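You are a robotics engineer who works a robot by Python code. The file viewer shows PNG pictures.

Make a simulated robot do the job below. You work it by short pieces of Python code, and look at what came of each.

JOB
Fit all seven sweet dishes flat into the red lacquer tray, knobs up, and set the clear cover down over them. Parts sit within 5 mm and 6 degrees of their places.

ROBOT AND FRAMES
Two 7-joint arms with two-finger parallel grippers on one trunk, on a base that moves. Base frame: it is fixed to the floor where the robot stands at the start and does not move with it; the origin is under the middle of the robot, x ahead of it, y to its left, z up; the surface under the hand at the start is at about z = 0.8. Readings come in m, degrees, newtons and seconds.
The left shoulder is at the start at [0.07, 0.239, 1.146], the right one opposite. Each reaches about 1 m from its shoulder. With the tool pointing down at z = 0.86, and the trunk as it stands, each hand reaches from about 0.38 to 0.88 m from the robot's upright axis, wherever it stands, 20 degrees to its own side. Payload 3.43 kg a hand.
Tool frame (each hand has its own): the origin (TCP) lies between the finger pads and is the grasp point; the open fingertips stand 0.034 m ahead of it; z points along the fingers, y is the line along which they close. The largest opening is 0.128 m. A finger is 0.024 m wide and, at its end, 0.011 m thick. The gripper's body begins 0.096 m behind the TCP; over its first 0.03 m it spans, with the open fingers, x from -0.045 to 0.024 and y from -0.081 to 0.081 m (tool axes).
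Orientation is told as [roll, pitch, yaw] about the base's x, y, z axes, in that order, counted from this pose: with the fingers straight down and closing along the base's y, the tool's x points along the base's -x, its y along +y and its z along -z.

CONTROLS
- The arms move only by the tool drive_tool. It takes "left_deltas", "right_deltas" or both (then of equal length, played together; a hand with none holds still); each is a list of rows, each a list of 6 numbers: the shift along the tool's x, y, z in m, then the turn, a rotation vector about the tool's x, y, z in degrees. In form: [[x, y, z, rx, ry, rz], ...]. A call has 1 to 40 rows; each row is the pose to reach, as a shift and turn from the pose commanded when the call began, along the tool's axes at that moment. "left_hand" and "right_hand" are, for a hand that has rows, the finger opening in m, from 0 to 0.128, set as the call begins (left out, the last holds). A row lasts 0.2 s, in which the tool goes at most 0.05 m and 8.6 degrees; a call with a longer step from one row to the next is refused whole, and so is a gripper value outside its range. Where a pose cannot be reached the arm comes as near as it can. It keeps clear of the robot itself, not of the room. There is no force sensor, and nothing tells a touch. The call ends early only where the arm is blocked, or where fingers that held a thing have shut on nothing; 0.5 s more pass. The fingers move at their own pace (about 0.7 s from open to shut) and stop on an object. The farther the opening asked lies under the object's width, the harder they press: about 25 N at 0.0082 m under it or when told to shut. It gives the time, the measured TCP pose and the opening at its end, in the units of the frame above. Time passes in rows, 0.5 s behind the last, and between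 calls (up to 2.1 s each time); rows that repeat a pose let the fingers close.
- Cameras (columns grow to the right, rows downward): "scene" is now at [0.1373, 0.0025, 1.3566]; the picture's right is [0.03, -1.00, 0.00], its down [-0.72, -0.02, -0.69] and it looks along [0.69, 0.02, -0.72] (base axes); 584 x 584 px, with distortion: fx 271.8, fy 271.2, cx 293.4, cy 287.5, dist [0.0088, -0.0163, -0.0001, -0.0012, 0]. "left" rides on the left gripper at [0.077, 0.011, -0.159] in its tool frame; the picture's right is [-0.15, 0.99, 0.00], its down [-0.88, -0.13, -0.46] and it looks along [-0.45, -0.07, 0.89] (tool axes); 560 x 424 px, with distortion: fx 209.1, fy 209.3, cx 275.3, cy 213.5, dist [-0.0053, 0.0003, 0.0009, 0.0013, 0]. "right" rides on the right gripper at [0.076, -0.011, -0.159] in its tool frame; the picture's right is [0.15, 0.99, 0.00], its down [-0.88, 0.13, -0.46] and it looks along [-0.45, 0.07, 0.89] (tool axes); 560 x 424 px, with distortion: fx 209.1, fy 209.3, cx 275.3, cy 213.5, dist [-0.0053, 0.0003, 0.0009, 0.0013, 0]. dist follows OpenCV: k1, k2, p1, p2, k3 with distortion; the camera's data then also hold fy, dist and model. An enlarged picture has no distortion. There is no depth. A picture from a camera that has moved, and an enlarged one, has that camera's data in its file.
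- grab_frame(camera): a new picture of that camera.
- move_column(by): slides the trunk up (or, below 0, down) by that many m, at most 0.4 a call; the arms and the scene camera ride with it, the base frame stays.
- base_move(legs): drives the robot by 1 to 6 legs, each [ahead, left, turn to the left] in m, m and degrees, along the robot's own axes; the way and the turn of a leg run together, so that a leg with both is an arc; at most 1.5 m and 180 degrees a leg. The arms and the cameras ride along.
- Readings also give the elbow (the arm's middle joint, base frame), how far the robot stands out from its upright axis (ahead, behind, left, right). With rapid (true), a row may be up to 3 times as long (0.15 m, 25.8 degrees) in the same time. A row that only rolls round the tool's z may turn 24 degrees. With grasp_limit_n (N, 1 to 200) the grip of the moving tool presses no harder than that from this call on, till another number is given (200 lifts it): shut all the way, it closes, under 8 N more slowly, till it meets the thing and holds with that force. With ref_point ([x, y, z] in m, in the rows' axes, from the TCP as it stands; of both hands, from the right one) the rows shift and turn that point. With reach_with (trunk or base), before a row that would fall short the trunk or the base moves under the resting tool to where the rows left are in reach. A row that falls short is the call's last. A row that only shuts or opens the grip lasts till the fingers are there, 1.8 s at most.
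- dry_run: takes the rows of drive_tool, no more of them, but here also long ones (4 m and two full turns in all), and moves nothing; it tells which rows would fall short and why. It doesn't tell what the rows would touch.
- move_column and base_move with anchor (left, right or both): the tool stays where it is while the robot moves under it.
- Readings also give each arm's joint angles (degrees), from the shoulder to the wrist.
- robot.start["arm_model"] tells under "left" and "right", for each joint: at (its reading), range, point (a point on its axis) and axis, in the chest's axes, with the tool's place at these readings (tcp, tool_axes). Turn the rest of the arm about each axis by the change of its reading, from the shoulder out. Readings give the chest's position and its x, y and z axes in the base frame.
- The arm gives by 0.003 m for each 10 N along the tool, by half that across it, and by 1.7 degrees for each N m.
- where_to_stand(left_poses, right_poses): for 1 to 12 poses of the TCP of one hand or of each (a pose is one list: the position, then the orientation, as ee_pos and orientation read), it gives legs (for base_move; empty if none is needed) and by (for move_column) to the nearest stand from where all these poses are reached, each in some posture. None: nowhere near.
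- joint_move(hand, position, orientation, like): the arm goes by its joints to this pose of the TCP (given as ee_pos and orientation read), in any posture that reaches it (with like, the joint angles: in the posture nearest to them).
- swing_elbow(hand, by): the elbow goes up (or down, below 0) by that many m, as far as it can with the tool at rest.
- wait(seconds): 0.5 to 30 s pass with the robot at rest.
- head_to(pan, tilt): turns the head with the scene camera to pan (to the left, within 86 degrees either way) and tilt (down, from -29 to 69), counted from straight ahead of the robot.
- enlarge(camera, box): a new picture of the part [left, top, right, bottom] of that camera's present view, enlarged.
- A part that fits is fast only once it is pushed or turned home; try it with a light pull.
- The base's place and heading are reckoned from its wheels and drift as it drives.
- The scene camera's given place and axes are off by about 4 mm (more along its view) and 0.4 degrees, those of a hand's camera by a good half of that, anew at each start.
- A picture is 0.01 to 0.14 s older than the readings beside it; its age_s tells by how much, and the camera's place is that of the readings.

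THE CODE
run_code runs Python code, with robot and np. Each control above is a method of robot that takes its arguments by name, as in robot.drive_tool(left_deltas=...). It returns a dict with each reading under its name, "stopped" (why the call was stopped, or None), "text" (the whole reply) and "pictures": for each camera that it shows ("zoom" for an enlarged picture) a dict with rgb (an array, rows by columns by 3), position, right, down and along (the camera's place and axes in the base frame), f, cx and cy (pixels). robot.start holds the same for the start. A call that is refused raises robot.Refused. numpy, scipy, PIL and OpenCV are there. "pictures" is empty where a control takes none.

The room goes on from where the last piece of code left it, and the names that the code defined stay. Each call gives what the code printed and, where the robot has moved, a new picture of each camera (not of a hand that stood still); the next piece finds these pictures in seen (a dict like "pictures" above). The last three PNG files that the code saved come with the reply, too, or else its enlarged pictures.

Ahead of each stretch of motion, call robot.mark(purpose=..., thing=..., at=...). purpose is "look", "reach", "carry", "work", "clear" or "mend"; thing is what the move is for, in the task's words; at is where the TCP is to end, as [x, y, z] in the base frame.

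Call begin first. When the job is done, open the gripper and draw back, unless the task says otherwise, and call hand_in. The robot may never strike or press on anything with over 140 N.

Request:
begin()

```text
The code runs in /workdir/runs/start0.
clock: 0.0
left_ee_pos: [0.6639, 0.3126, 1.0564]
left_orientation: [0.0, 0.1, 0.0]
left_finger_gap: 0.128
left_joint angles: [88.8, 40.8, -63.5, 84.9, 86.4, -115.3, 43.1]
left_elbow: [0.4133, 0.4953, 1.1524]
right_ee_pos: [0.472, -0.2246, 1.1104]
right_orientation: [0.0, 0.0, 0.0]
right_finger_gap: 0.1279
right_joint angles: [95.7, 44.0, -61.5, 120.2, -68.8, 115.1, -98.0]
right_elbow: [0.396, -0.5168, 1.1956]
trunk travel left (down, up): [-0.626, 0.314]
robot x, y, heading: [0.0027, 0.0025, -0.0]
stands out: [0.722, 0.299, 0.583, 0.598]
chest position: [0.0041, 0.0001, 1.1456]
chest axes: [[1.0, 0.0, -0.0043], [0.0, 1.0, -0.0001], [0.0043, 0.0001, 1.0]]
head pan, tilt: [1.6, 45.8]
at 0 s; pictures: scene, right, left
```

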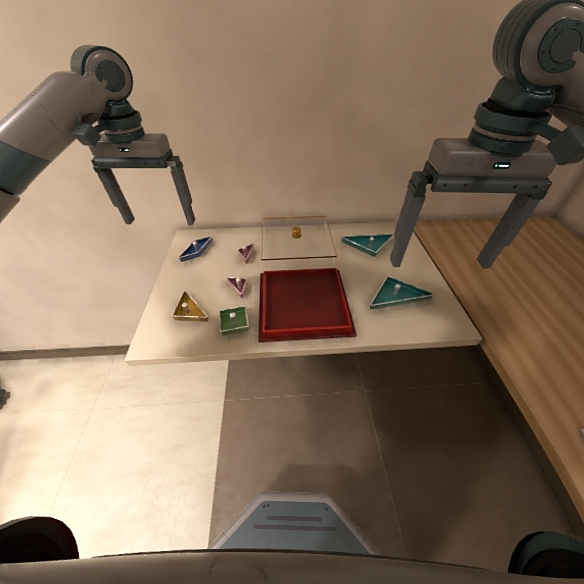

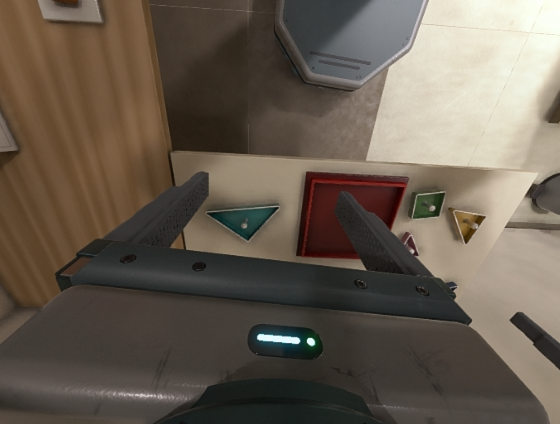

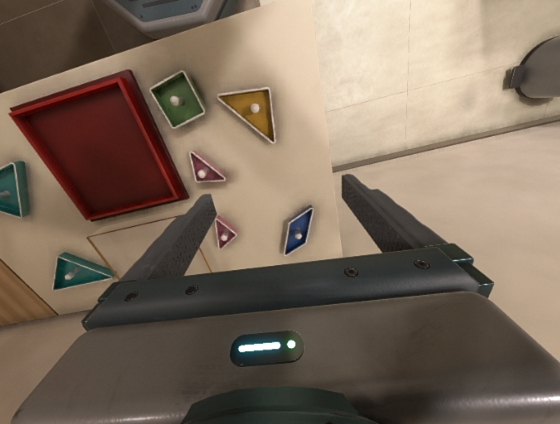

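```python
import json
print(robot.start.keys())
for k,v in robot.start['pictures'].items():
    print(k,{a:b for a,b in v.items() if a!='rgb'})
print(robot.start['arm_model'])
from PIL import Image
Z={}
def zoom(cam,box,name):
    r=robot.enlarge(camera=cam,box=box)
    p=r['pictures']['zoom']
    Z[name]=p
    Image.fromarray(p['rgb']).save(name+'.png')
    return p
p=zoom('scene',[160,200,300,340],'s_left')
print({a:b for a,b in p.items() if a!='rgb'}, p['rgb'].shape)
p=zoom('scene',[240,205,380,345],'s_mid')
p=zoom('scene',[330,210,450,330],'s_right')
```

```text
dict_keys(['stopped', 'text', 'clock', 'left_ee_pos', 'left_orientation', 'left_finger_gap', 'left_joint angles', 'left_elbow', 'right_ee_pos', 'right_orientation', 'right_finger_gap', 'right_joint angles', 'right_elbow', 'trunk travel left (down, up)', 'robot x, y, heading', 'stands out', 'chest position', 'chest axes', 'head pan, tilt', 'pictures', 'arm_model'])
scene {'position': array([0.1373, 0.0025, 1.3566]), 'right': array([ 0.0285, -0.9996,  0.    ]), 'down': array([-0.7191, -0.0205, -0.6946]), 'along': array([ 0.6943,  0.0198, -0.7194]), 'f': 271.8, 'cx': 293.4, 'cy': 287.5, 'fy': 271.2, 'dist': array([ 0.0088, -0.0163, -0.0001, -0.0012,  0.    ]), 'model': 'radial', 'age_s': 0.022}
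right {'position': array([ 0.3968, -0.2351,  1.269 ]), 'right': array([-1.463e-01,  9.893e-01,  4.000e-04]), 'down': array([0.8803, 0.1299, 0.4562]), 'along': array([ 0.4513,  0.0671, -0.8898]), 'f': 209.1, 'cx': 275.3, 'cy': 213.5, 'fy': 209.3, 'dist': array([-0.0053,  0.0003,  0.0009,  0.0013,  0.    ]), 'model': 'radial', 'age_s': 0.044}
left {'position': array([0.5882, 0.3235, 1.2154]), 'right': array([1.470e-01, 9.891e-01, 4.000e-04]), 'down': array([ 0.8808, -0.131 ,  0.455 ]), 'along': array([ 0.4501, -0.0666, -0.8904]), 'f': 209.1, 'cx': 275.3, 'cy': 213.5, 'fy': 209.3, 'dist': array([-0.0053,  0.0003,  0.0009,  0.0013,  0.    ]), 'model': 'radial', 'age_s': 0.037}
{'left': {'at': [88.76, 40.75, -63.55, 84.93, 86.38, -115.32, 43.11], 'range': [[-66.0, 170.0], [-23.0, 147.0], [-147.0, 147.0], [2.0, 144.0], [-164.0, 164.0], [-115.0, 115.0], [-172.0, 172.0]], 'point': [[0.0651, 0.1632, 0.0007], [0.0651, 0.2393, 0.0007], [0.1624, 0.3232, -0.001], [0.4089, 0.4968, 0.0093], [0.5025, 0.4534, 0.0542], [0.6528, 0.312, 0.1532], [0.6532, 0.312, 0.0982]], 'axis': [[0.0, -1.0, -0.0001], [0.0173, -0.0001, 0.9999], [-0.7574, -0.6528, 0.013], [0.2753, -0.3374, -0.9002], [-0.6566, 0.618, -0.4324], [-0.6834, -0.73, -0.0056], [-0.0077, -0.0004, 1.0]], 'slides': [False, False, False, False, False, False, False], 'tcp': [0.6546, 0.3121, -0.0828], 'tool_axes': [[-1.0, 0.0002, -0.0077], [0.0001, 1.0, 0.0005], [0.0077, 0.0004, -1.0]]}, 'right': {'at': [95.66, 44.01, -61.48, 120.19, -68.75, 115.11, -98.02], 'range': [[-66.0, 170.0], [-23.0, 147.0], [-147.0, 147.0], [2.0, 144.0], [-164.0, 164.0], [-115.0, 115.0], [-172.0, 172.0]], 'point': [[0.0651, -0.1634, 0.0006], [0.0651, -0.2396, 0.0006], [0.157, -0.3289, 0.0101], [0.3898, -0.5166, 0.0498], [0.4323, -0.4294, 0.1068], [0.4604, -0.2244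, 0.2047], [0.4608, -0.2242, 0.1497]], 'axis': [[0.0, -1.0, -0.0001], [0.1029, 0.0001, -0.9947], [0.7154, -0.6948, 0.0739], [-0.4204, -0.3435, 0.8398], [0.1226, 0.8955, 0.4278], [-0.9903, 0.1391, -0.0073], [0.0078, 0.0028, -1.0]], 'slides': [False, False, False, False, False, False, False], 'tcp': [0.4622, -0.2237, -0.0313], 'tool_axes': [[-1.0, -0.0004, -0.0078], [-0.0004, 1.0, 0.0028], [0.0078, 0.0028, -1.0]]}}
{'position': array([0.1373, 0.0025, 1.3566]), 'right': array([ 0.0285, -0.9996,  0.    ]), 'down': array([-0.7191, -0.0205, -0.6946]), 'along': array([ 0.6943,  0.0198, -0.7194]), 'f': 1131.7, 'cx': 555.0, 'cy': 364.7, 'age_s': 0.022} (584, 584, 3)
at 0 s; pictures: s_left.png, s_mid.png, s_right.png
```

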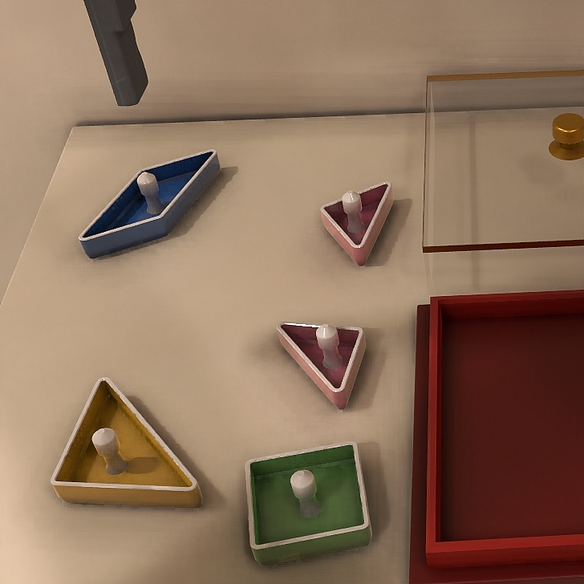

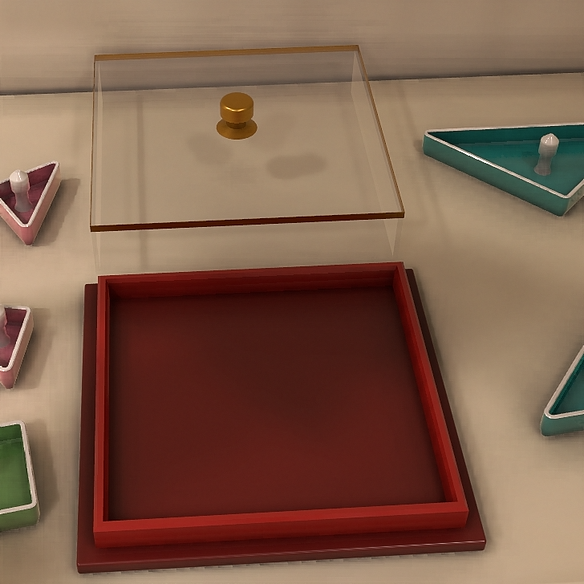

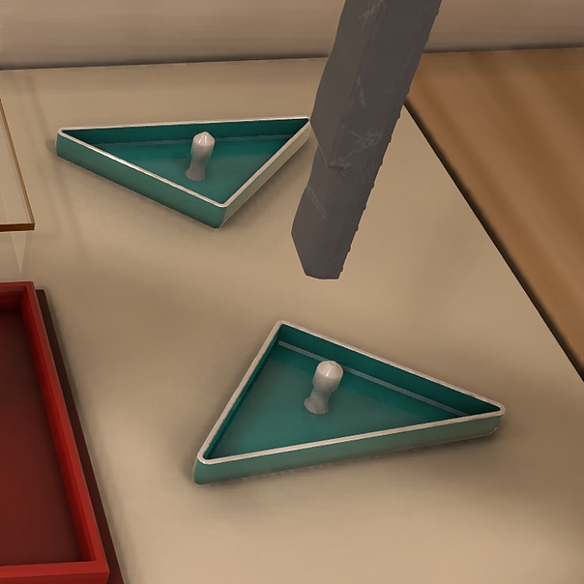

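```python
p=zoom('left',[135,55,295,175],'l_a')
print({a:b for a,b in p.items() if a!='rgb'}, p['rgb'].shape)
p=zoom('left',[170,140,330,260],'l_b')
p=zoom('left',[0,55,230,229],'l_c')
```

```text
{'position': array([0.5882, 0.3235, 1.2154]), 'right': array([1.470e-01, 9.891e-01, 4.000e-04]), 'down': array([ 0.8808, -0.131 ,  0.455 ]), 'along': array([ 0.4501, -0.0666, -0.8904]), 'f': 723.6, 'cx': 491.0, 'cy': 553.0, 'age_s': 0.037} (420, 560, 3)
at 0 s; pictures: l_a.png, l_b.png, l_c.png
```

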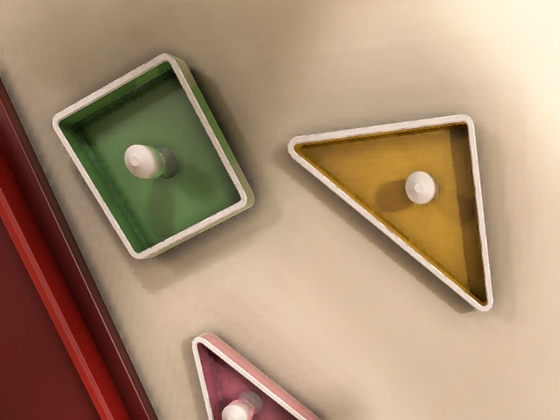

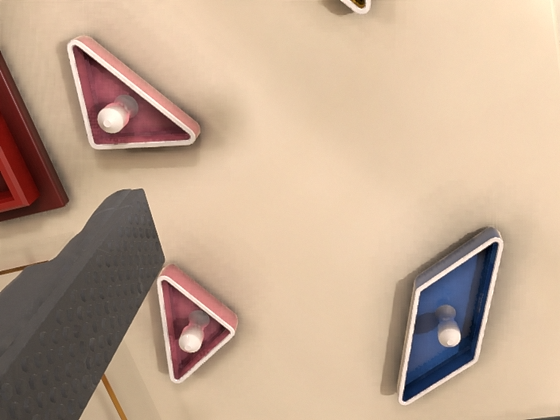

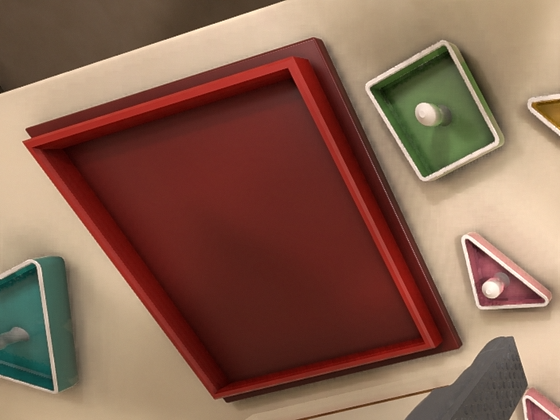

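```python
p=zoom('right',[190,180,300,263],'r_a')
p=zoom('right',[285,160,425,266],'r_b')
p=zoom('right',[390,175,500,258],'r_c')
```

```text
at 0 s; pictures: r_a.png, r_b.png, r_c.png
```

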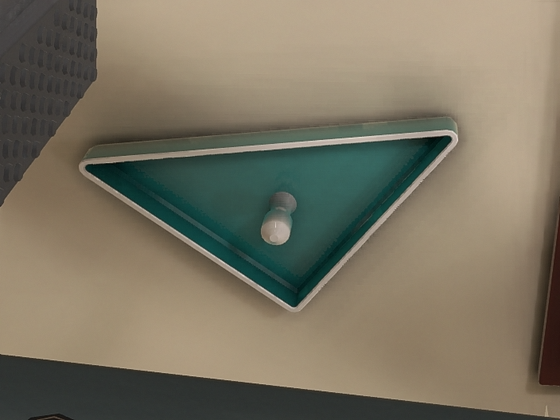

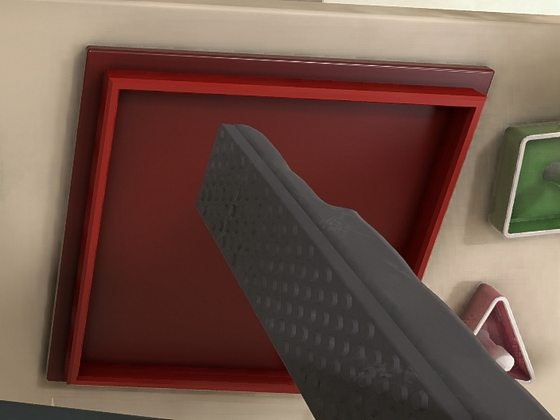

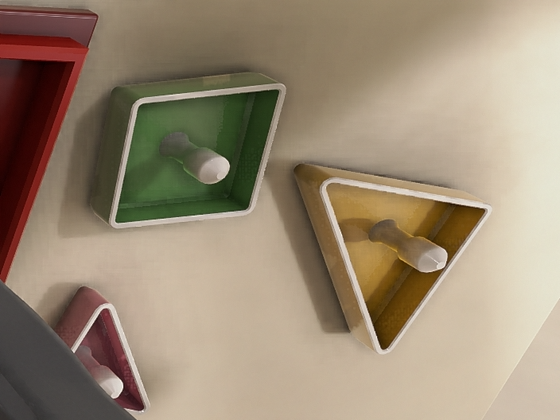

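```python
import cv2
def ray(p,uv):
    u,v=uv
    if 'dist' in p:
        K=np.array([[p['f'],0,p['cx']],[0,p['fy'],p['cy']],[0,0,1]])
        x,y=cv2.undistortPoints(np.array([[[u,v]]],float),K,np.array(p['dist'])).ravel()
    else:
        x=(u-p['cx'])/p['f']; y=(v-p['cy'])/p.get('fy',p['f'])
    d=x*np.array(p['right'])+y*np.array(p['down'])+np.array(p['along'])
    return np.array(p['position']),d/np.linalg.norm(d)
def onz(p,uv,z):
    o,d=ray(p,uv); return o+d*(z-o[2])/d[2]
def proj(p,X):
    X=np.atleast_2d(np.array(X,float))-p['position']
    c=np.stack([X@p['right'],X@p['down'],X@p['along']],1)
    x=c[:,0]/c[:,2];y=c[:,1]/c[:,2]
    if 'dist' in p:
        k1,k2,p1,p2,k3=p['dist'];r2=x*x+y*y
        s=1+k1*r2+k2*r2*r2+k3*r2**3
        x,y=x*s+2*p1*x*y+p2*(r2+2*x*x),y*s+p1*(r2+2*y*y)+2*p2*x*y
    return np.stack([x*p['f']+p['cx'],y*p.get('fy',p['f'])+p['cy']],1)
def tri(obs):
    A=np.zeros((3,3));b=np.zeros(3);R=[]
    for n,uv in obs:
        o,d=ray(Z[n] if isinstance(n,str) else n,uv);M=np.eye(3)-np.outer(d,d);A+=M;b+=M@o;R.append((o,M))
    X=np.linalg.solve(A,b)
    return X.round(4),[round(float(np.linalg.norm(M@(X-o)))*1000,1) for o,M in R]
np.set_printoptions(suppress=True,precision=4)
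print('green knob',tri([('s_left',(303,475)),('l_a',(137,160)),('r_c',(216,168))]))
print('yellow knob',tri([('s_left',(103,434)),('l_a',(420,187)),('r_c',(436,260))]))
print('pink1 knob',tri([('s_left',(327,329)),('l_b',(110,119))]))
print('pink2 knob',tri([('s_left',(352,194)),('l_b',(189,342))]))
print('blue knob',tri([('s_left',(146,176)),('l_b',(450,337))]))
print('teal1 knob',tri([('s_right',(330,366)),('r_a',(274,234))]))
print('green c',tri([('s_left',(254,548)),('l_a',(168,55)),('r_c',(285,85))]))
print('green c',tri([('s_left',(369,526)),('l_a',(53,121)),('r_c',(135,99))]))
print('green c',tri([('s_left',(356,443)),('l_a',(136,258)),('r_c',(111,227))]))
print('green c',tri([('s_left',(246,460)),('l_a',(247,204)),('r_c',(251,214))]))
print('yellow c',tri([('s_left',(52,484)),('l_a',(473,117)),('r_c',(491,206))]))
print('yellow c',tri([('s_left',(198,490)),('l_a',(289,146)),('r_c',(322,180))]))
print('yellow c',tri([('s_left',(103,378)),('l_a',(490,310)),('r_c',(381,353))]))
print('tray top NL',tri([('s_mid',(94,532)),('l_c',(299,57)),('r_b',(486,98))]))
print('tray top NR',tri([('s_mid',(468,512)),('l_c',(23,141)),('r_b',(108,78))]))
print('tray top FR',tri([('s_mid',(403,262)),('l_c',(215,399)),('r_b',(67,383))]))
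print('tray top FL',tri([('s_mid',(98,277)),('l_c',(434,347))]))
print('tray base NL',tri([('s_mid',(77,565)),('l_c',(316,38)),('r_b',(494,70))]))
print('tray base NR',tri([('s_mid',(485,541)),('l_c',(26,129)),('r_b',(87,48))]))
S=robot.start['pictures']
print('table NL',tri([(S['scene'],(125,361)),(S['right'],(535,171))]))
print('table NR',tri([(S['scene'],(482,339)),(S['right'],(171,152))]))
```

```text
green knob (array([0.5532, 0.1618, 0.8274]), [2.3, 1.9, 1.1])
yellow knob (array([0.5836, 0.2915, 0.8262]), [2.4, 2.2, 0.3])
pink1 knob (array([0.6782, 0.1695, 0.8282]), [2.0, 2.0])
pink2 knob (array([0.8238, 0.1751, 0.8297]), [2.0, 2.0])
blue knob (array([0.8456, 0.3386, 0.8271]), [2.7, 2.7])
teal1 knob (array([ 0.6739, -0.2735,  0.8172]), [1.0, 1.0])
green c (array([0.5129, 0.1855, 0.8118]), [2.8, 2.3, 0.7])
green c (array([0.5302, 0.1212, 0.8111]), [2.5, 1.9, 0.7])
green c (array([0.5945, 0.1387, 0.8117]), [3.2, 2.1, 1.4])
green c (array([0.5781, 0.2037, 0.8121]), [3.6, 2.8, 0.9])
yellow c (array([0.558 , 0.3207, 0.8086]), [2.1, 1.7, 0.9])
yellow c (array([0.5565, 0.2301, 0.8091]), [2.8, 2.2, 1.1])
yellow c (array([0.6473, 0.316 , 0.8089]), [2.8, 2.1, 1.0])
tray top NL (array([0.5088, 0.0854, 0.8159]), [1.8, 1.1, 1.2])
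tray top NR (array([ 0.528 , -0.1316,  0.8185]), [3.5, 2.0, 2.0])
tray top FR (array([ 0.7428, -0.1114,  0.8198]), [3.5, 2.1, 1.7])
tray top FL (array([0.7209, 0.1044, 0.821 ]), [3.5, 3.5])
tray base NL (array([0.4964, 0.094 , 0.8006]), [2.8, 2.0, 1.1])
tray base NR (array([ 0.5183, -0.1433,  0.8017]), [3.4, 1.8, 2.1])
table NL (array([0.4423, 0.4029, 0.7786]), [2.3, 2.3])
table NR (array([ 0.5221, -0.453 ,  0.7877]), [1.7, 1.7])
at 0 s; pictures: none, as the robot has not moved
```

```python
def zoom_at(cam,X,name,fac=6,base=None,save=True):
    p=base if base is not None else robot.grab_frame(camera=cam)['pictures'][cam]
    u,v=proj(p,X)[0]
    H,W=p['rgb'].shape[:2]
    w=W/fac;h=H/fac
    l=int(round(np.clip(u-w/2,0,W-w-1)));t=int(round(np.clip(v-h/2,0,H-h-1)))
    r=robot.enlarge(camera=cam,box=[l,t,int(round(l+w)),int(round(t+h))])
    q=r['pictures']['zoom'];q['cam']=cam
    Z[name]=q
    if save: Image.fromarray(q['rgb']).save(name+'.png')
    return q
def montage(names,out,cols=2,scale=1):
    ims=[Z[n]['rgb'] if isinstance(n,str) else n for n in names]
    if scale!=1: ims=[cv2.resize(i,None,fx=scale,fy=scale,interpolation=cv2.INTER_CUBIC) for i in ims]
    h=max(i.shape[0] for i in ims);w=max(i.shape[1] for i in ims)
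    rows=(len(ims)+cols-1)//cols
    M=np.zeros((rows*h,cols*w,3),np.uint8)
    for k,i in enumerate(ims):
        M[(k//cols)*h:(k//cols)*h+i.shape[0],(k%cols)*w:(k%cols)*w+i.shape[1]]=i
    Image.fromarray(M).save(out)
print(onz(Z['s_right'],(204,135),0.825), onz(Z['s_mid'],(237,100),0.87))
rough={'green':(0.553,0.162),'yellow':(0.59,0.28),'pink1':(0.678,0.1695),'pink2':(0.824,0.175),'blue':(0.846,0.339),'teal1':(0.67,-0.275),'teal2':(0.885,-0.24)}
for k,v in rough.items():
    zoom_at('scene',[*v,0.81],'s0_'+k,6,S['scene'],False)
for k in ['green','yellow','pink1','pink2','blue','teal2']:
    zoom_at('left',[*rough[k],0.81],'l0_'+k,6,S['left'],False)
for k in ['green','yellow','teal1']:
    zoom_at('right',[*rough[k],0.81],'r0_'+k,6,S['right'],False)
zoom_at('scene',[0.86,0.01,0.83],'s0_cover',6,S['scene'],False)
zoom_at('scene',[0.61,-0.013,0.81],'s0_tray',5.3,S['scene'],False)
montage(['s0_green','s0_yellow','s0_pink1','s0_pink2','s0_blue','s0_cover'],'m1.png',3)
montage(['l0_green','l0_yellow','l0_pink1','l0_pink2','l0_blue','l0_teal2'],'m2.png',3)
montage(['s0_teal1','s0_teal2','s0_tray','r0_green','r0_yellow','r0_teal1'],'m3.png',3)
```

```text
[ 0.8868 -0.2359  0.825 ] [0.8631 0.0124 0.87  ]
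at 0 s; pictures: m1.png, m2.png, m3.png
```

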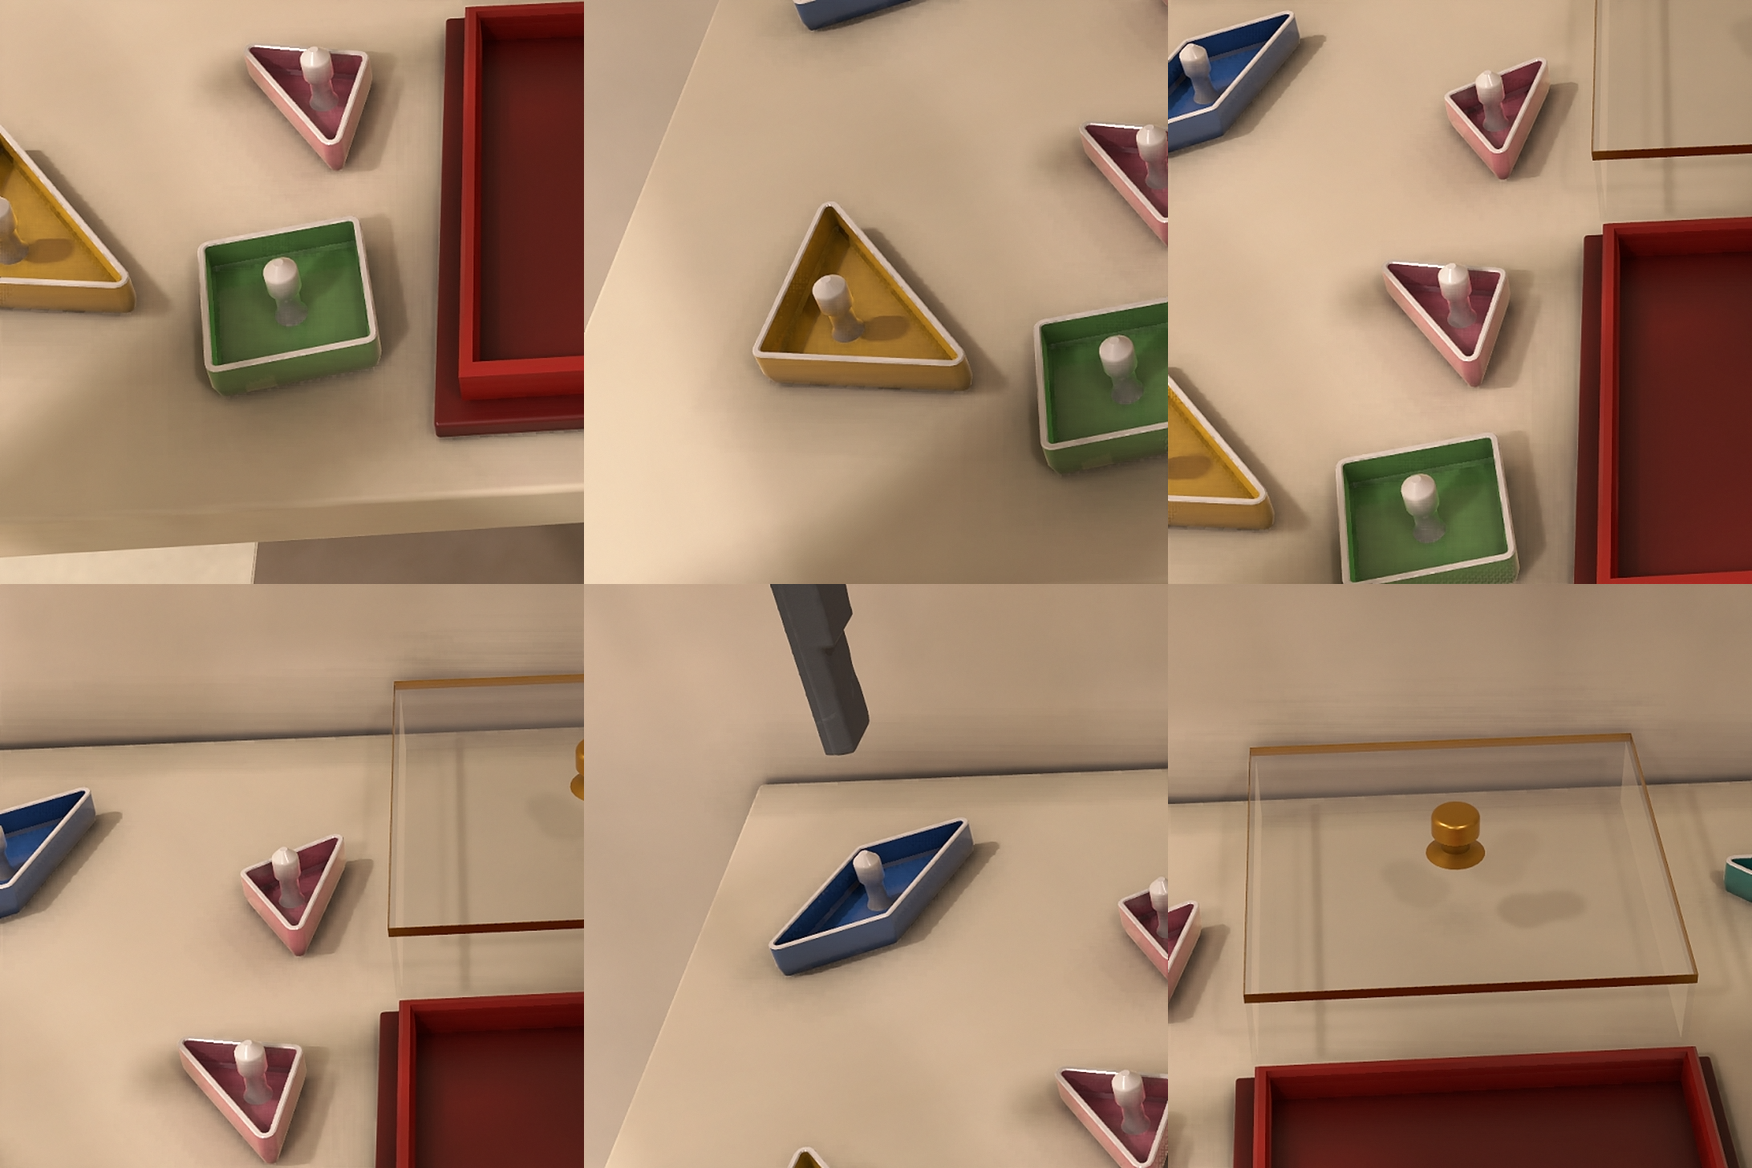

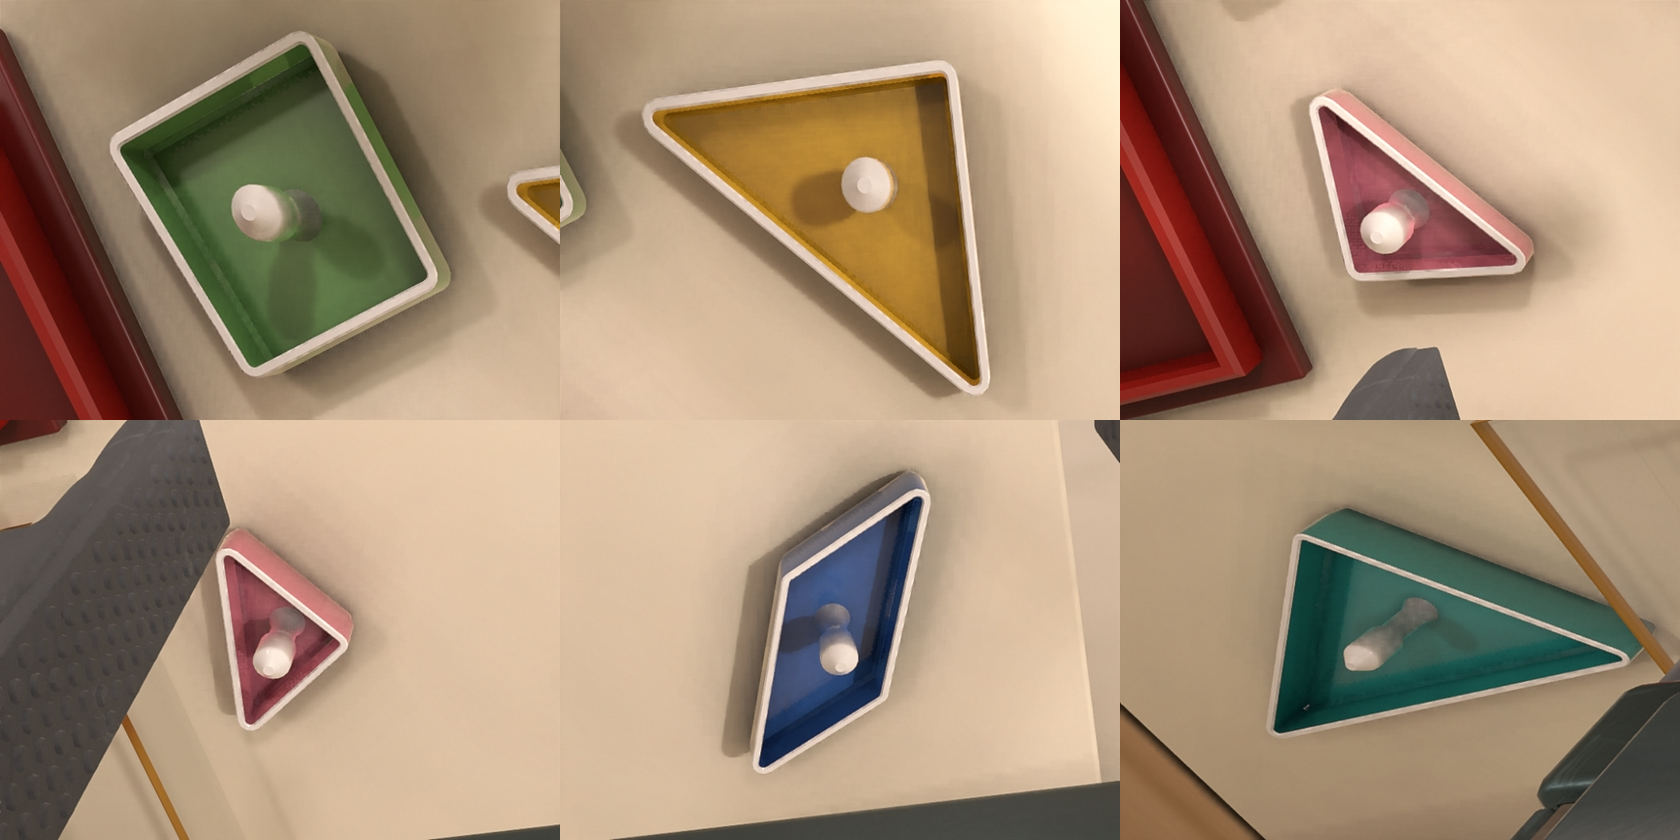

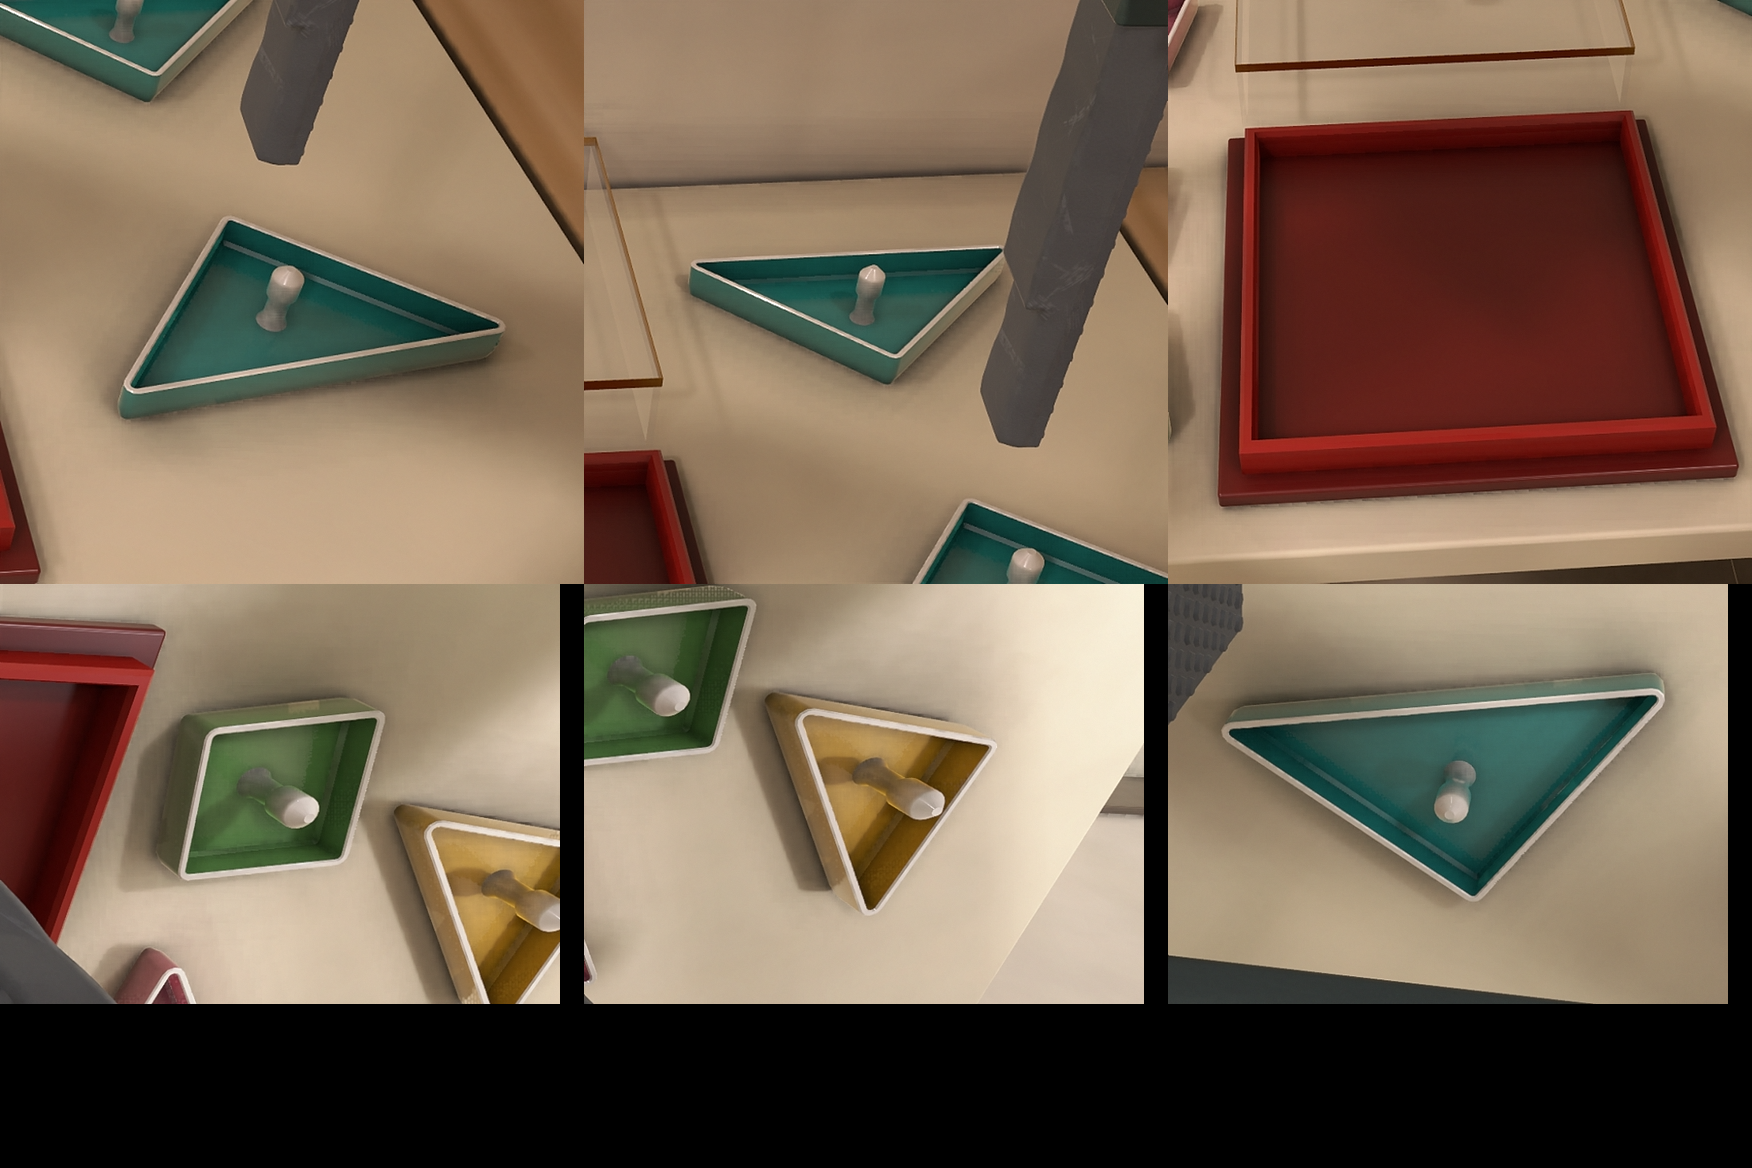

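```python
from scipy.optimize import least_squares
from scipy.ndimage import map_coordinates, gaussian_filter1d
from scipy.spatial.transform import Rotation as Rot
def triv(h): return np.array([[h/3,0],[-h/6,h/2],[-h/6,-h/2]])
q=1/(4*np.sqrt(2))
parA=np.array([[-3/8,-1/8],[1/8,-1/8],[3/8,1/8],[-1/8,1/8]])
parB=(parA*[1,-1])[::-1]
corn={'blue':('s_left',[(79,240),(160,219),(217,150),(140,172)]),
 'green':('s_left',[(254,548),(369,526),(356,443),(246,460)]),
 'yellow':('s_left',[(52,484),(198,490),(103,378)]),
 'pink1':('s_left',[(365,328),(277,324),(341,395)]),
 'pink2':('s_left',[(321,209),(359,249),(392,182)]),
 'teal1':('s_right',[(279,321),(198,462),(506,411)]),
 'teal2':('s_right',[(223,208),(312,117),(57,129)])}
C0={k:np.array([onz(Z[n],uv,0.81)[:2] for uv in L]) for k,(n,L) in corn.items()}
def R2(a): a=np.radians(a); return np.array([[np.cos(a),-np.sin(a)],[np.sin(a),np.cos(a)]])
def procr(V,P):
    c=P.mean(0);Q=P-c
    a=np.degrees(np.arctan2((V[:,0]*Q[:,1]-V[:,1]*Q[:,0]).sum(),(V*Q).sum()))
    W=V@R2(a).T;s=(W*Q).sum()/(W*W).sum()
    return c,a,s,np.abs(W*s-Q).max()
print('A',procr(parA,C0['blue']));print('B',[procr(np.roll(parB,k,0),C0['blue'])[3] for k in range(4)])
SH={'blue':parA,'green':np.array([[-q,q],[-q,-q],[q,-q],[q,q]]),'yellow':triv(2**-.5),'pink1':triv(.5),'pink2':triv(.5),'teal1':triv(1),'teal2':triv(1)}
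P0={}
for k in SH:
    c,a,s,e=procr(SH[k],C0[k]);print(k,c,a,s,e);P0[k]=np.array([*c,a])
def edges(V,d):
    # CCW polygon, inset by d: returns inset vertices, outward normals, offsets
    E=np.roll(V,-1,0)-V;E/=np.linalg.norm(E,axis=1)[:,None]
    N=np.stack([E[:,1],-E[:,0]],1);o=(N*V).sum(1)-d
    W=np.array([np.linalg.solve(np.array([N[i-1],N[i]]),[o[i-1],o[i]]) for i in range(len(V))])
    return W,N,o
def onz_many(p,UV,z):
    UV=np.asarray(UV,float)
    D=((UV[:,0]-p['cx'])/p['f'])[:,None]*p['right']+((UV[:,1]-p['cy'])/p.get('fy',p['f']))[:,None]*p['down']+p['along']
    return p['position']+D*((z-p['position'][2])/D[:,2])[:,None]
def ortho(p,c,z,half=0.07,res=0.0002):
    n=int(2*half/res);g=(np.arange(n)-n/2)*res
    X=c[0]-g[:,None]+0*g[None,:];Y=c[1]-g[None,:]+0*g[:,None]
    uv=proj(p,np.stack([X.ravel(),Y.ravel(),np.full(X.size,z)],1)).reshape(n,n,2).astype(np.float32)
    return cv2.remap(p['rgb'],uv[...,0],uv[...,1],cv2.INTER_CUBIC)
montage([ortho(Z['l0_'+k],P0[k][:2],0.81) for k in ['green','yellow','pink1','blue']],'m1.png',2)
```

```text
A (array([0.8422, 0.3407]), np.float64(-60.42493119701745), np.float64(0.16792385879730487), np.float64(0.022892565741970135))
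B [np.float64(0.049675632713728816), np.float64(0.0033431509172372545), np.float64(0.04967563271372881), np.float64(0.0033431509172372545)]
blue [0.8422 0.3407] -60.42493119701745 0.16792385879730487 0.022892565741970135
green [0.5528 0.1648] 14.975939685106571 0.1897536372123525 0.0011190523511738076
yellow [0.5841 0.2897] 133.27262213360856 0.17812798517290734 0.0007580237940489447
pink1 [0.6761 0.173 ] -49.42267950155588 0.17407894994082457 0.0014281724462991176
pink2 [0.8235 0.1744] 81.02434457767735 0.16952244215947523 0.0011049305683284681
teal1 [ 0.6584 -0.27  ] 13.457062955406153 0.18540886931517211 0.0008921232661392789
teal2 [ 0.8902 -0.2349] -173.98367560696866 0.18572807058171664 0.0019316128825739368
at 0 s; pictures: m1.png
```

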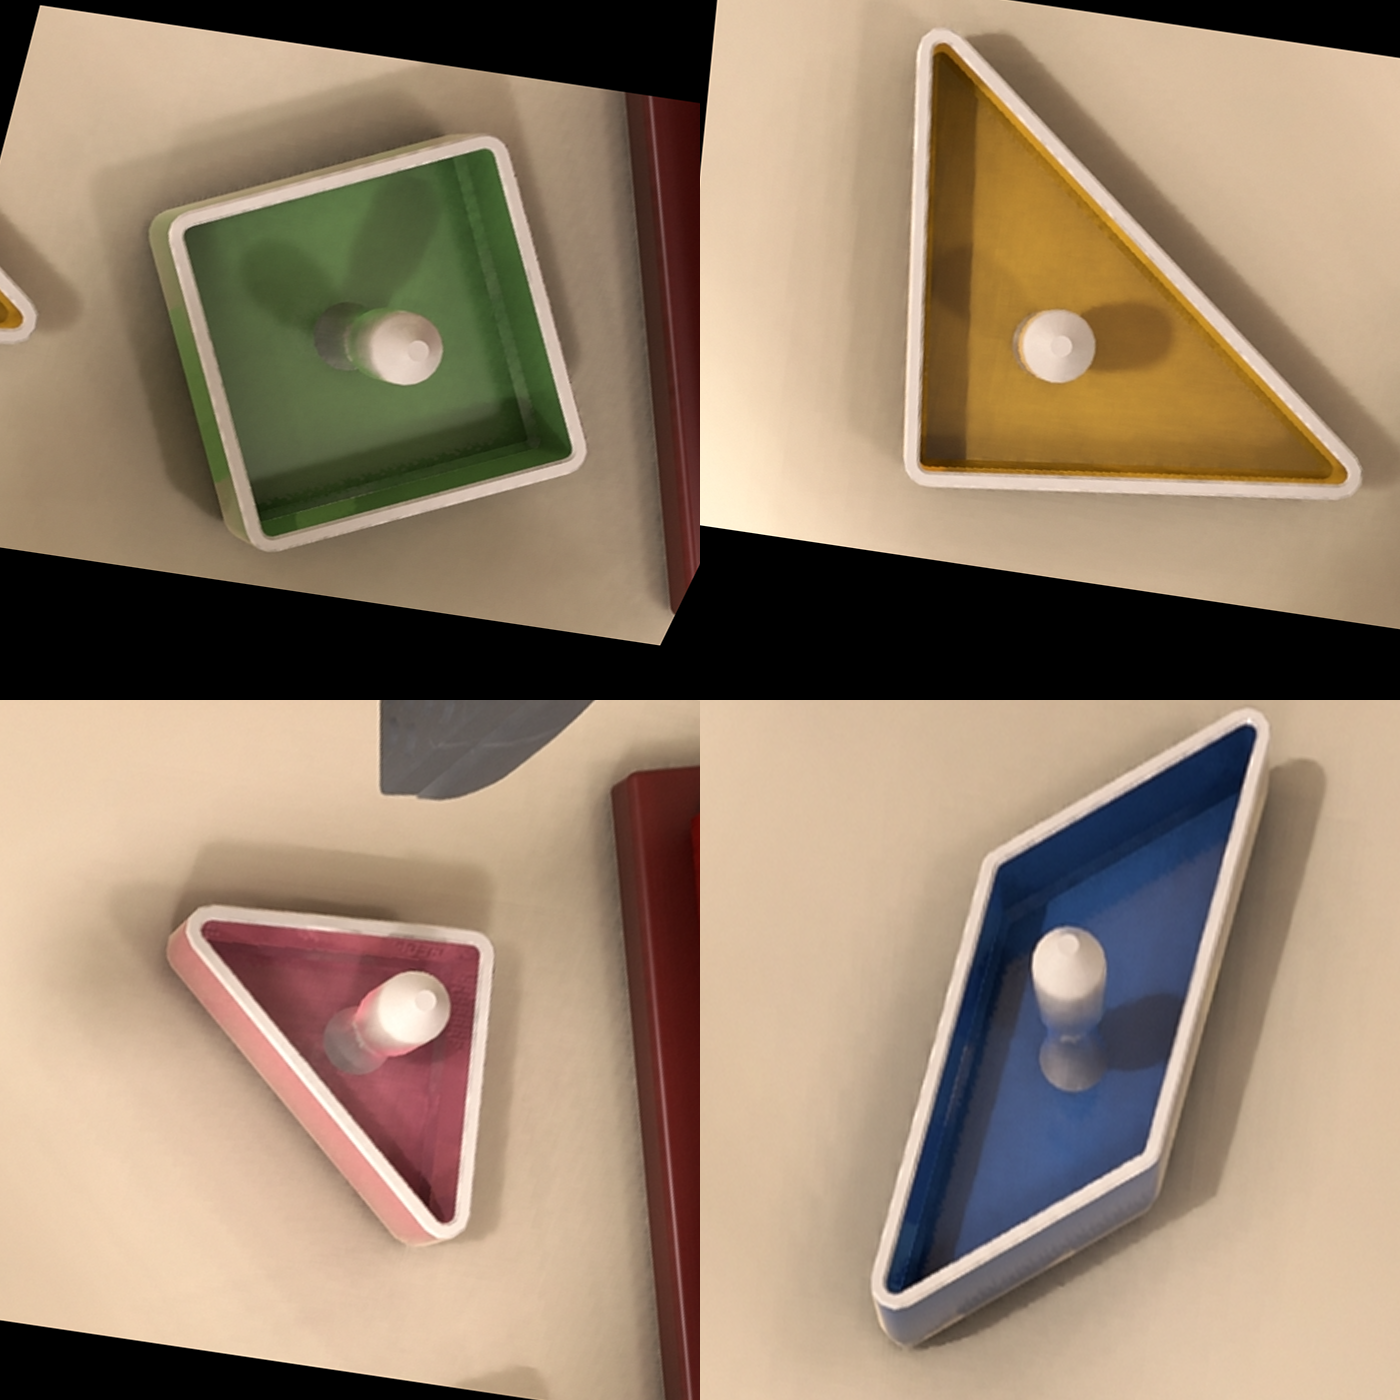

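```python
SH['blue']=np.roll(parB,1,0)
c,a,s,e=procr(SH['blue'],C0['blue']);P0['blue']=np.array([*c,a]);print(SH['blue'],P0['blue'])
G={'S':0.2,'din':0.0042,'w':0.0028}
def white(p):
    if 'wh' not in p:
        p['wh']=cv2.GaussianBlur(p['rgb'].astype(np.float32).min(2),(0,0),0.8)
    return p['wh']
def samp(img,uv):
    uv=np.asarray(uv)
    return map_coordinates(img,[uv[...,1].ravel(),uv[...,0].ravel()],order=1,cval=np.nan).reshape(uv.shape[:-1])
def model_pts(k,d=None,step=0.0015,trim=0.005):
    W,N,o=edges(SH[k]*G['S'],G['din'] if d is None else d)
    P=[];NN=[];I=[]
    for i in range(len(W)):
        a,b=W[i],W[(i+1)%len(W)];L=np.linalg.norm(b-a)
        for t in np.arange(trim,L-trim,step):
            P.append(a+(b-a)*t/L);NN.append(N[i]);I.append(i)
    return np.array(P),np.array(NN),np.array(I)
def T2(pose,z):
    T=np.eye(4);T[:2,:2]=R2(pose[2]);T[:3,3]=[pose[0],pose[1],z];return T
def xf(T,P):
    P=np.asarray(P,float)
    if P.shape[-1]==2: P=np.concatenate([P,np.zeros(P.shape[:-1]+(1,))],-1)
    return P@T[:3,:3].T+T[:3,3]
def pj(p,X): return proj(p,X.reshape(-1,3)).reshape(X.shape[:-1]+(2,))
def coarse(p,k,T,rng=0.008,arng=4,st=0.0007):
    P,N,I=model_pts(k,step=0.004);img=white(p);best=(-1e9,None)
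    g=np.arange(-rng,rng+1e-9,st);D=np.stack(np.meshgrid(g,g),-1).reshape(-1,1,2)
    for a in np.arange(-arng,arng+.01,1.0):
        A=(P+N*0.0011)@R2(a).T+D;B=(P-N*0.0011)@R2(a).T+D
        d=samp(img,pj(p,xf(T,A)))-samp(img,pj(p,xf(T,B)))
        sc=np.nansum(np.clip(d,-30,120),1);j=sc.argmax()
        if sc[j]>best[0]: best=(sc[j],T@T2([*D[j,0],a],0))
    return best[1]
def find_edges(p,k,T,rng=0.0014,thr=35):
    P,N,I=model_pts(k);img=white(p)
    s=np.arange(-rng-0.001,rng+0.001,0.00005)
    uv=pj(p,xf(T,P[:,None]+N[:,None]*s[None,:,None]));V=samp(img,uv)
    out=[];oi=[]
    for j in range(len(P)):
        v=V[j]
        if np.isnan(v).any(): continue
        g=gaussian_filter1d(v,3,order=1);m=20+g[20:-20].argmax()
        hi=v[m+8:m+20].mean();lo=v[m-20:m-8].mean()
        if hi-lo<thr or m<=20 or m>=len(s)-21: continue
        out.append(uv[j,m]);oi.append(I[j])
    return np.array(out),np.array(oi)
def plane_pts(p,UV,T):
    D=((UV[:,0]-p['cx'])/p['f'])[:,None]*p['right']+((UV[:,1]-p['cy'])/p.get('fy',p['f']))[:,None]*p['down']+p['along']
    o=(p['position']-T[:3,3])@T[:3,:3];D=D@T[:3,:3]
    return (o+D*(-o[2]/D[:,2])[:,None])[:,:2]
def resid(p,k,T,UV,I,S_=None,d=None):
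    W,N,o=edges(SH[k]*(S_ or G['S']),d or G['din'])
    Q=plane_pts(p,UV,T);return ((Q*N[I]).sum(1)-o[I])*1000
def pose_of(T): return np.array([T[0,3],T[1,3],np.degrees(np.arctan2(T[1,0],T[0,0]))])
def fit_piece(p,k,T,free_z=True,rng=0.008,arng=4,tilt=False):
    T=coarse(p,k,T,rng,arng)
    def mk(T,x):
        D=np.eye(4);D[:3,:3]=Rot.from_rotvec(np.radians([x[4]*tilt,x[5]*tilt,x[2]])).as_matrix();D[:3,3]=[x[0]/1000,x[1]/1000,x[3]/1000*free_z];return T@D
    for it in range(3):
        UV,I=find_edges(p,k,T,0.0016 if it==0 else 0.0009)
        r=least_squares(lambda x:np.r_[resid(p,k,mk(T,x),UV,I),1e-3*x[3:]],np.zeros(6),loss='cauchy',f_scale=0.12)
        T=mk(T,r.x)
    e=resid(p,k,T,UV,I);ok=np.abs(e)<0.5
    return T,UV[ok],I[ok],e[ok]
def draw(p,k,T,UV=None,img=None):
    im=(p['rgb'] if img is None else img).copy()
    W,_,_=edges(SH[k]*G['S'],G['din']-G['w'])
    cv2.polylines(im,[(proj(p,xf(T,W))*16).astype(np.int32)],True,(0,255,255),1,cv2.LINE_AA,4)
    if UV is not None:
        for u in UV: cv2.circle(im,(int(u[0]*16),int(u[1]*16)),16,(255,0,255),-1,cv2.LINE_AA,4)
    return im
OBS=[];ims=[]
for n in Z:
    if n[:3] in('s0_','l0_','r0_') and n[3:] in SH:
        k=n[3:];T,UV,I,e=fit_piece(Z[n],k,T2(P0[k],0.81),rng=0.012)
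        print(n,pose_of(T),round(T[2,3],4),len(e),np.bincount(I),e.std().round(3))
        OBS.append((n,k,UV,I));ims.append(draw(Z[n],k,T,UV))
montage(ims,'m1.png',4,0.7)
print({a:b for a,b in Z['l0_green'].items() if a not in('rgb','wh')})
```

```text
[[-0.375  0.125]
 [-0.125 -0.125]
 [ 0.375 -0.125]
 [ 0.125  0.125]] [  0.8422   0.3407 -14.9674]
s0_green [ 0.5444  0.1621 15.2155] 0.8212 140 [35 35 35 35] 0.115
s0_yellow [  0.5758   0.2829 133.3825] 0.823 172 [51 75 46] 0.102
s0_pink1 [  0.6574   0.1696 -50.2207] 0.8287 100 [22 47 31] 0.119
s0_pink2 [ 0.802   0.1685 81.089 ] 0.8278 99 [31 47 21] 0.093
s0_blue [  0.8338   0.3364 -15.1231] 0.8179 161 [33 53 33 42] 0.169
s0_teal1 [ 0.648  -0.2658 13.5709] 0.8204 272 [ 79 114  79] 0.109
s0_teal2 [   0.8803   -0.2311 -173.7317] 0.8183 266 [ 79 113  74] 0.172
l0_green [ 0.5554  0.1641 14.9437] 0.8219 140 [35 35 35 35] 0.051
l0_yellow [  0.5891   0.2862 133.1294] 0.8236 177 [51 75 51] 0.062
l0_pink1 [  0.6747   0.176  -50.4754] 0.8284 108 [30 47 31] 0.039
l0_pink2 [ 0.652   0.311  80.8787] 1.1694 3 [1 2] 0.0
l0_blue [  0.8418   0.3361 -15.1562] 0.8233 172 [33 53 33 53] 0.074
Traceback (most recent call last):
  File "code7", line 63, in fit_piece
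    r=least_squares(lambda x:np.r_[resid(p,k,mk(T,x),UV,I),1e-3*x[3:]],np.zeros(6),loss='cauchy',f_scale=0.12)
  File "code7", line 63, in <lambda>
    r=least_squares(lambda x:np.r_[resid(p,k,mk(T,x),UV,I),1e-3*x[3:]],np.zeros(6),loss='cauchy',f_scale=0.12)
                                   ~~~~~^^^^^^^^^^^^^^^^^^
  File "code7", line 55, in resid
    Q=plane_pts(p,UV,T);return ((Q*N[I]).sum(1)-o[I])*1000
  File "code7", line 50, in plane_pts
    D=((UV[:,0]-p['cx'])/p['f'])[:,None]*p['right']+((UV[:,1]-p['cy'])/p.get('fy',p['f']))[:,None]*p['down']+p['along']
        ~~^^^^^
IndexError: too many indices for array: array is 1-dimensional, but 2 were indexed
at 0 s; pictures: none, as the robot has not moved
```

```python
def fit_inset(p,k,T,rng=0.012):
    T=coarse(p,k,T,rng,3);d0=G['din']
    try:
        for it in range(3):
            UV,I=find_edges(p,k,T,0.0018 if it==0 else 0.0009)
            r=least_squares(lambda x:resid(p,k,T@T2([x[0]/1e3,x[1]/1e3,x[2]],0),UV,I,d=x[3]/1e3),[0,0,0,G['din']*1e3],loss='cauchy',f_scale=0.2)
            x=r.x;T=T@T2([x[0]/1e3,x[1]/1e3,x[2]],0);G['din']=x[3]/1e3
        e=r.fun;ok=np.abs(e)<0.4
    finally: G['din']=d0
    return T,UV[ok],I[ok],e[ok],x[3]
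G['din']=0.0035
OBS=[];ims=[]
for n in Z:
    if n[:3] in('s0_','l0_','r0_') and n[3:] in SH:
        k=n[3:]
        try: T,UV,I,e,d=fit_inset(Z[n],k,T2(P0[k],0.81),rng=0.018)
        except Exception as ex: print(n,ex);continue
        print(n,pose_of(T),round(d,2),len(e),np.bincount(I),e.std().round(3))
        OBS.append((n,k,UV,I));ims.append(draw(Z[n],k,T,UV))
montage(ims,'m1.png',4,0.7)
print({a:b for a,b in Z['l0_green'].items() if a not in('rgb','wh')})
```

```text
s0_green [ 0.5529  0.1654 15.2488] 3.55 141 [36 36 36 33] 0.103
s0_yellow [  0.5864   0.2899 133.3872] 3.59 173 [52 77 44] 0.082
s0_pink1 [  0.6759   0.1754 -50.2179] 3.62 106 [24 49 33] 0.11
s0_pink2 [ 0.8244  0.1742 81.0891] 3.65 104 [33 49 22] 0.103
s0_blue [  0.8441   0.3413 -15.0067] 3.82 165 [34 53 34 44] 0.145
s0_teal1 [ 0.658  -0.2709 13.5662] 3.48 276 [ 80 116  80] 0.111
s0_teal2 [   0.8915   -0.2347 -173.7095] 3.64 264 [ 80 108  76] 0.164
l0_green [ 0.5544  0.1593 14.9594] 3.26 148 [37 37 37 37] 0.054
l0_yellow [  0.589    0.2851 133.1325] 3.33 183 [53 77 53] 0.064
l0_pink1 [  0.6789   0.1689 -50.4627] 3.42 114 [32 49 33] 0.044
l0_pink2 [ 0.8296  0.1673 80.8792] 3.41 114 [33 50 31] 0.053
l0_blue [  0.8505   0.3365 -14.9246] 3.33 178 [35 54 35 54] 0.07
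l0_teal2 [   0.8945   -0.2472 -174.113 ] 3.17 279 [ 81 117  81] 0.1
r0_green [ 0.5553  0.1631 15.2269] 3.37 144 [36 36 36 36] 0.131
r0_yellow [  0.589    0.288  133.3614] 3.43 179 [53 77 49] 0.088
r0_teal1 [ 0.6601 -0.2753 13.4838] 3.1 279 [ 81 117  81] 0.077
{'position': array([0.5882, 0.3235, 1.2154]), 'right': array([0.147 , 0.9891, 0.0004]), 'down': array([ 0.8808, -0.131 ,  0.455 ]), 'along': array([ 0.4501, -0.0666, -0.8904]), 'f': 1217.7, 'cx': 848.3, 'cy': 871.8, 'age_s': 0.037, 'cam': 'left'}
at 0 s; pictures: m1.png
```

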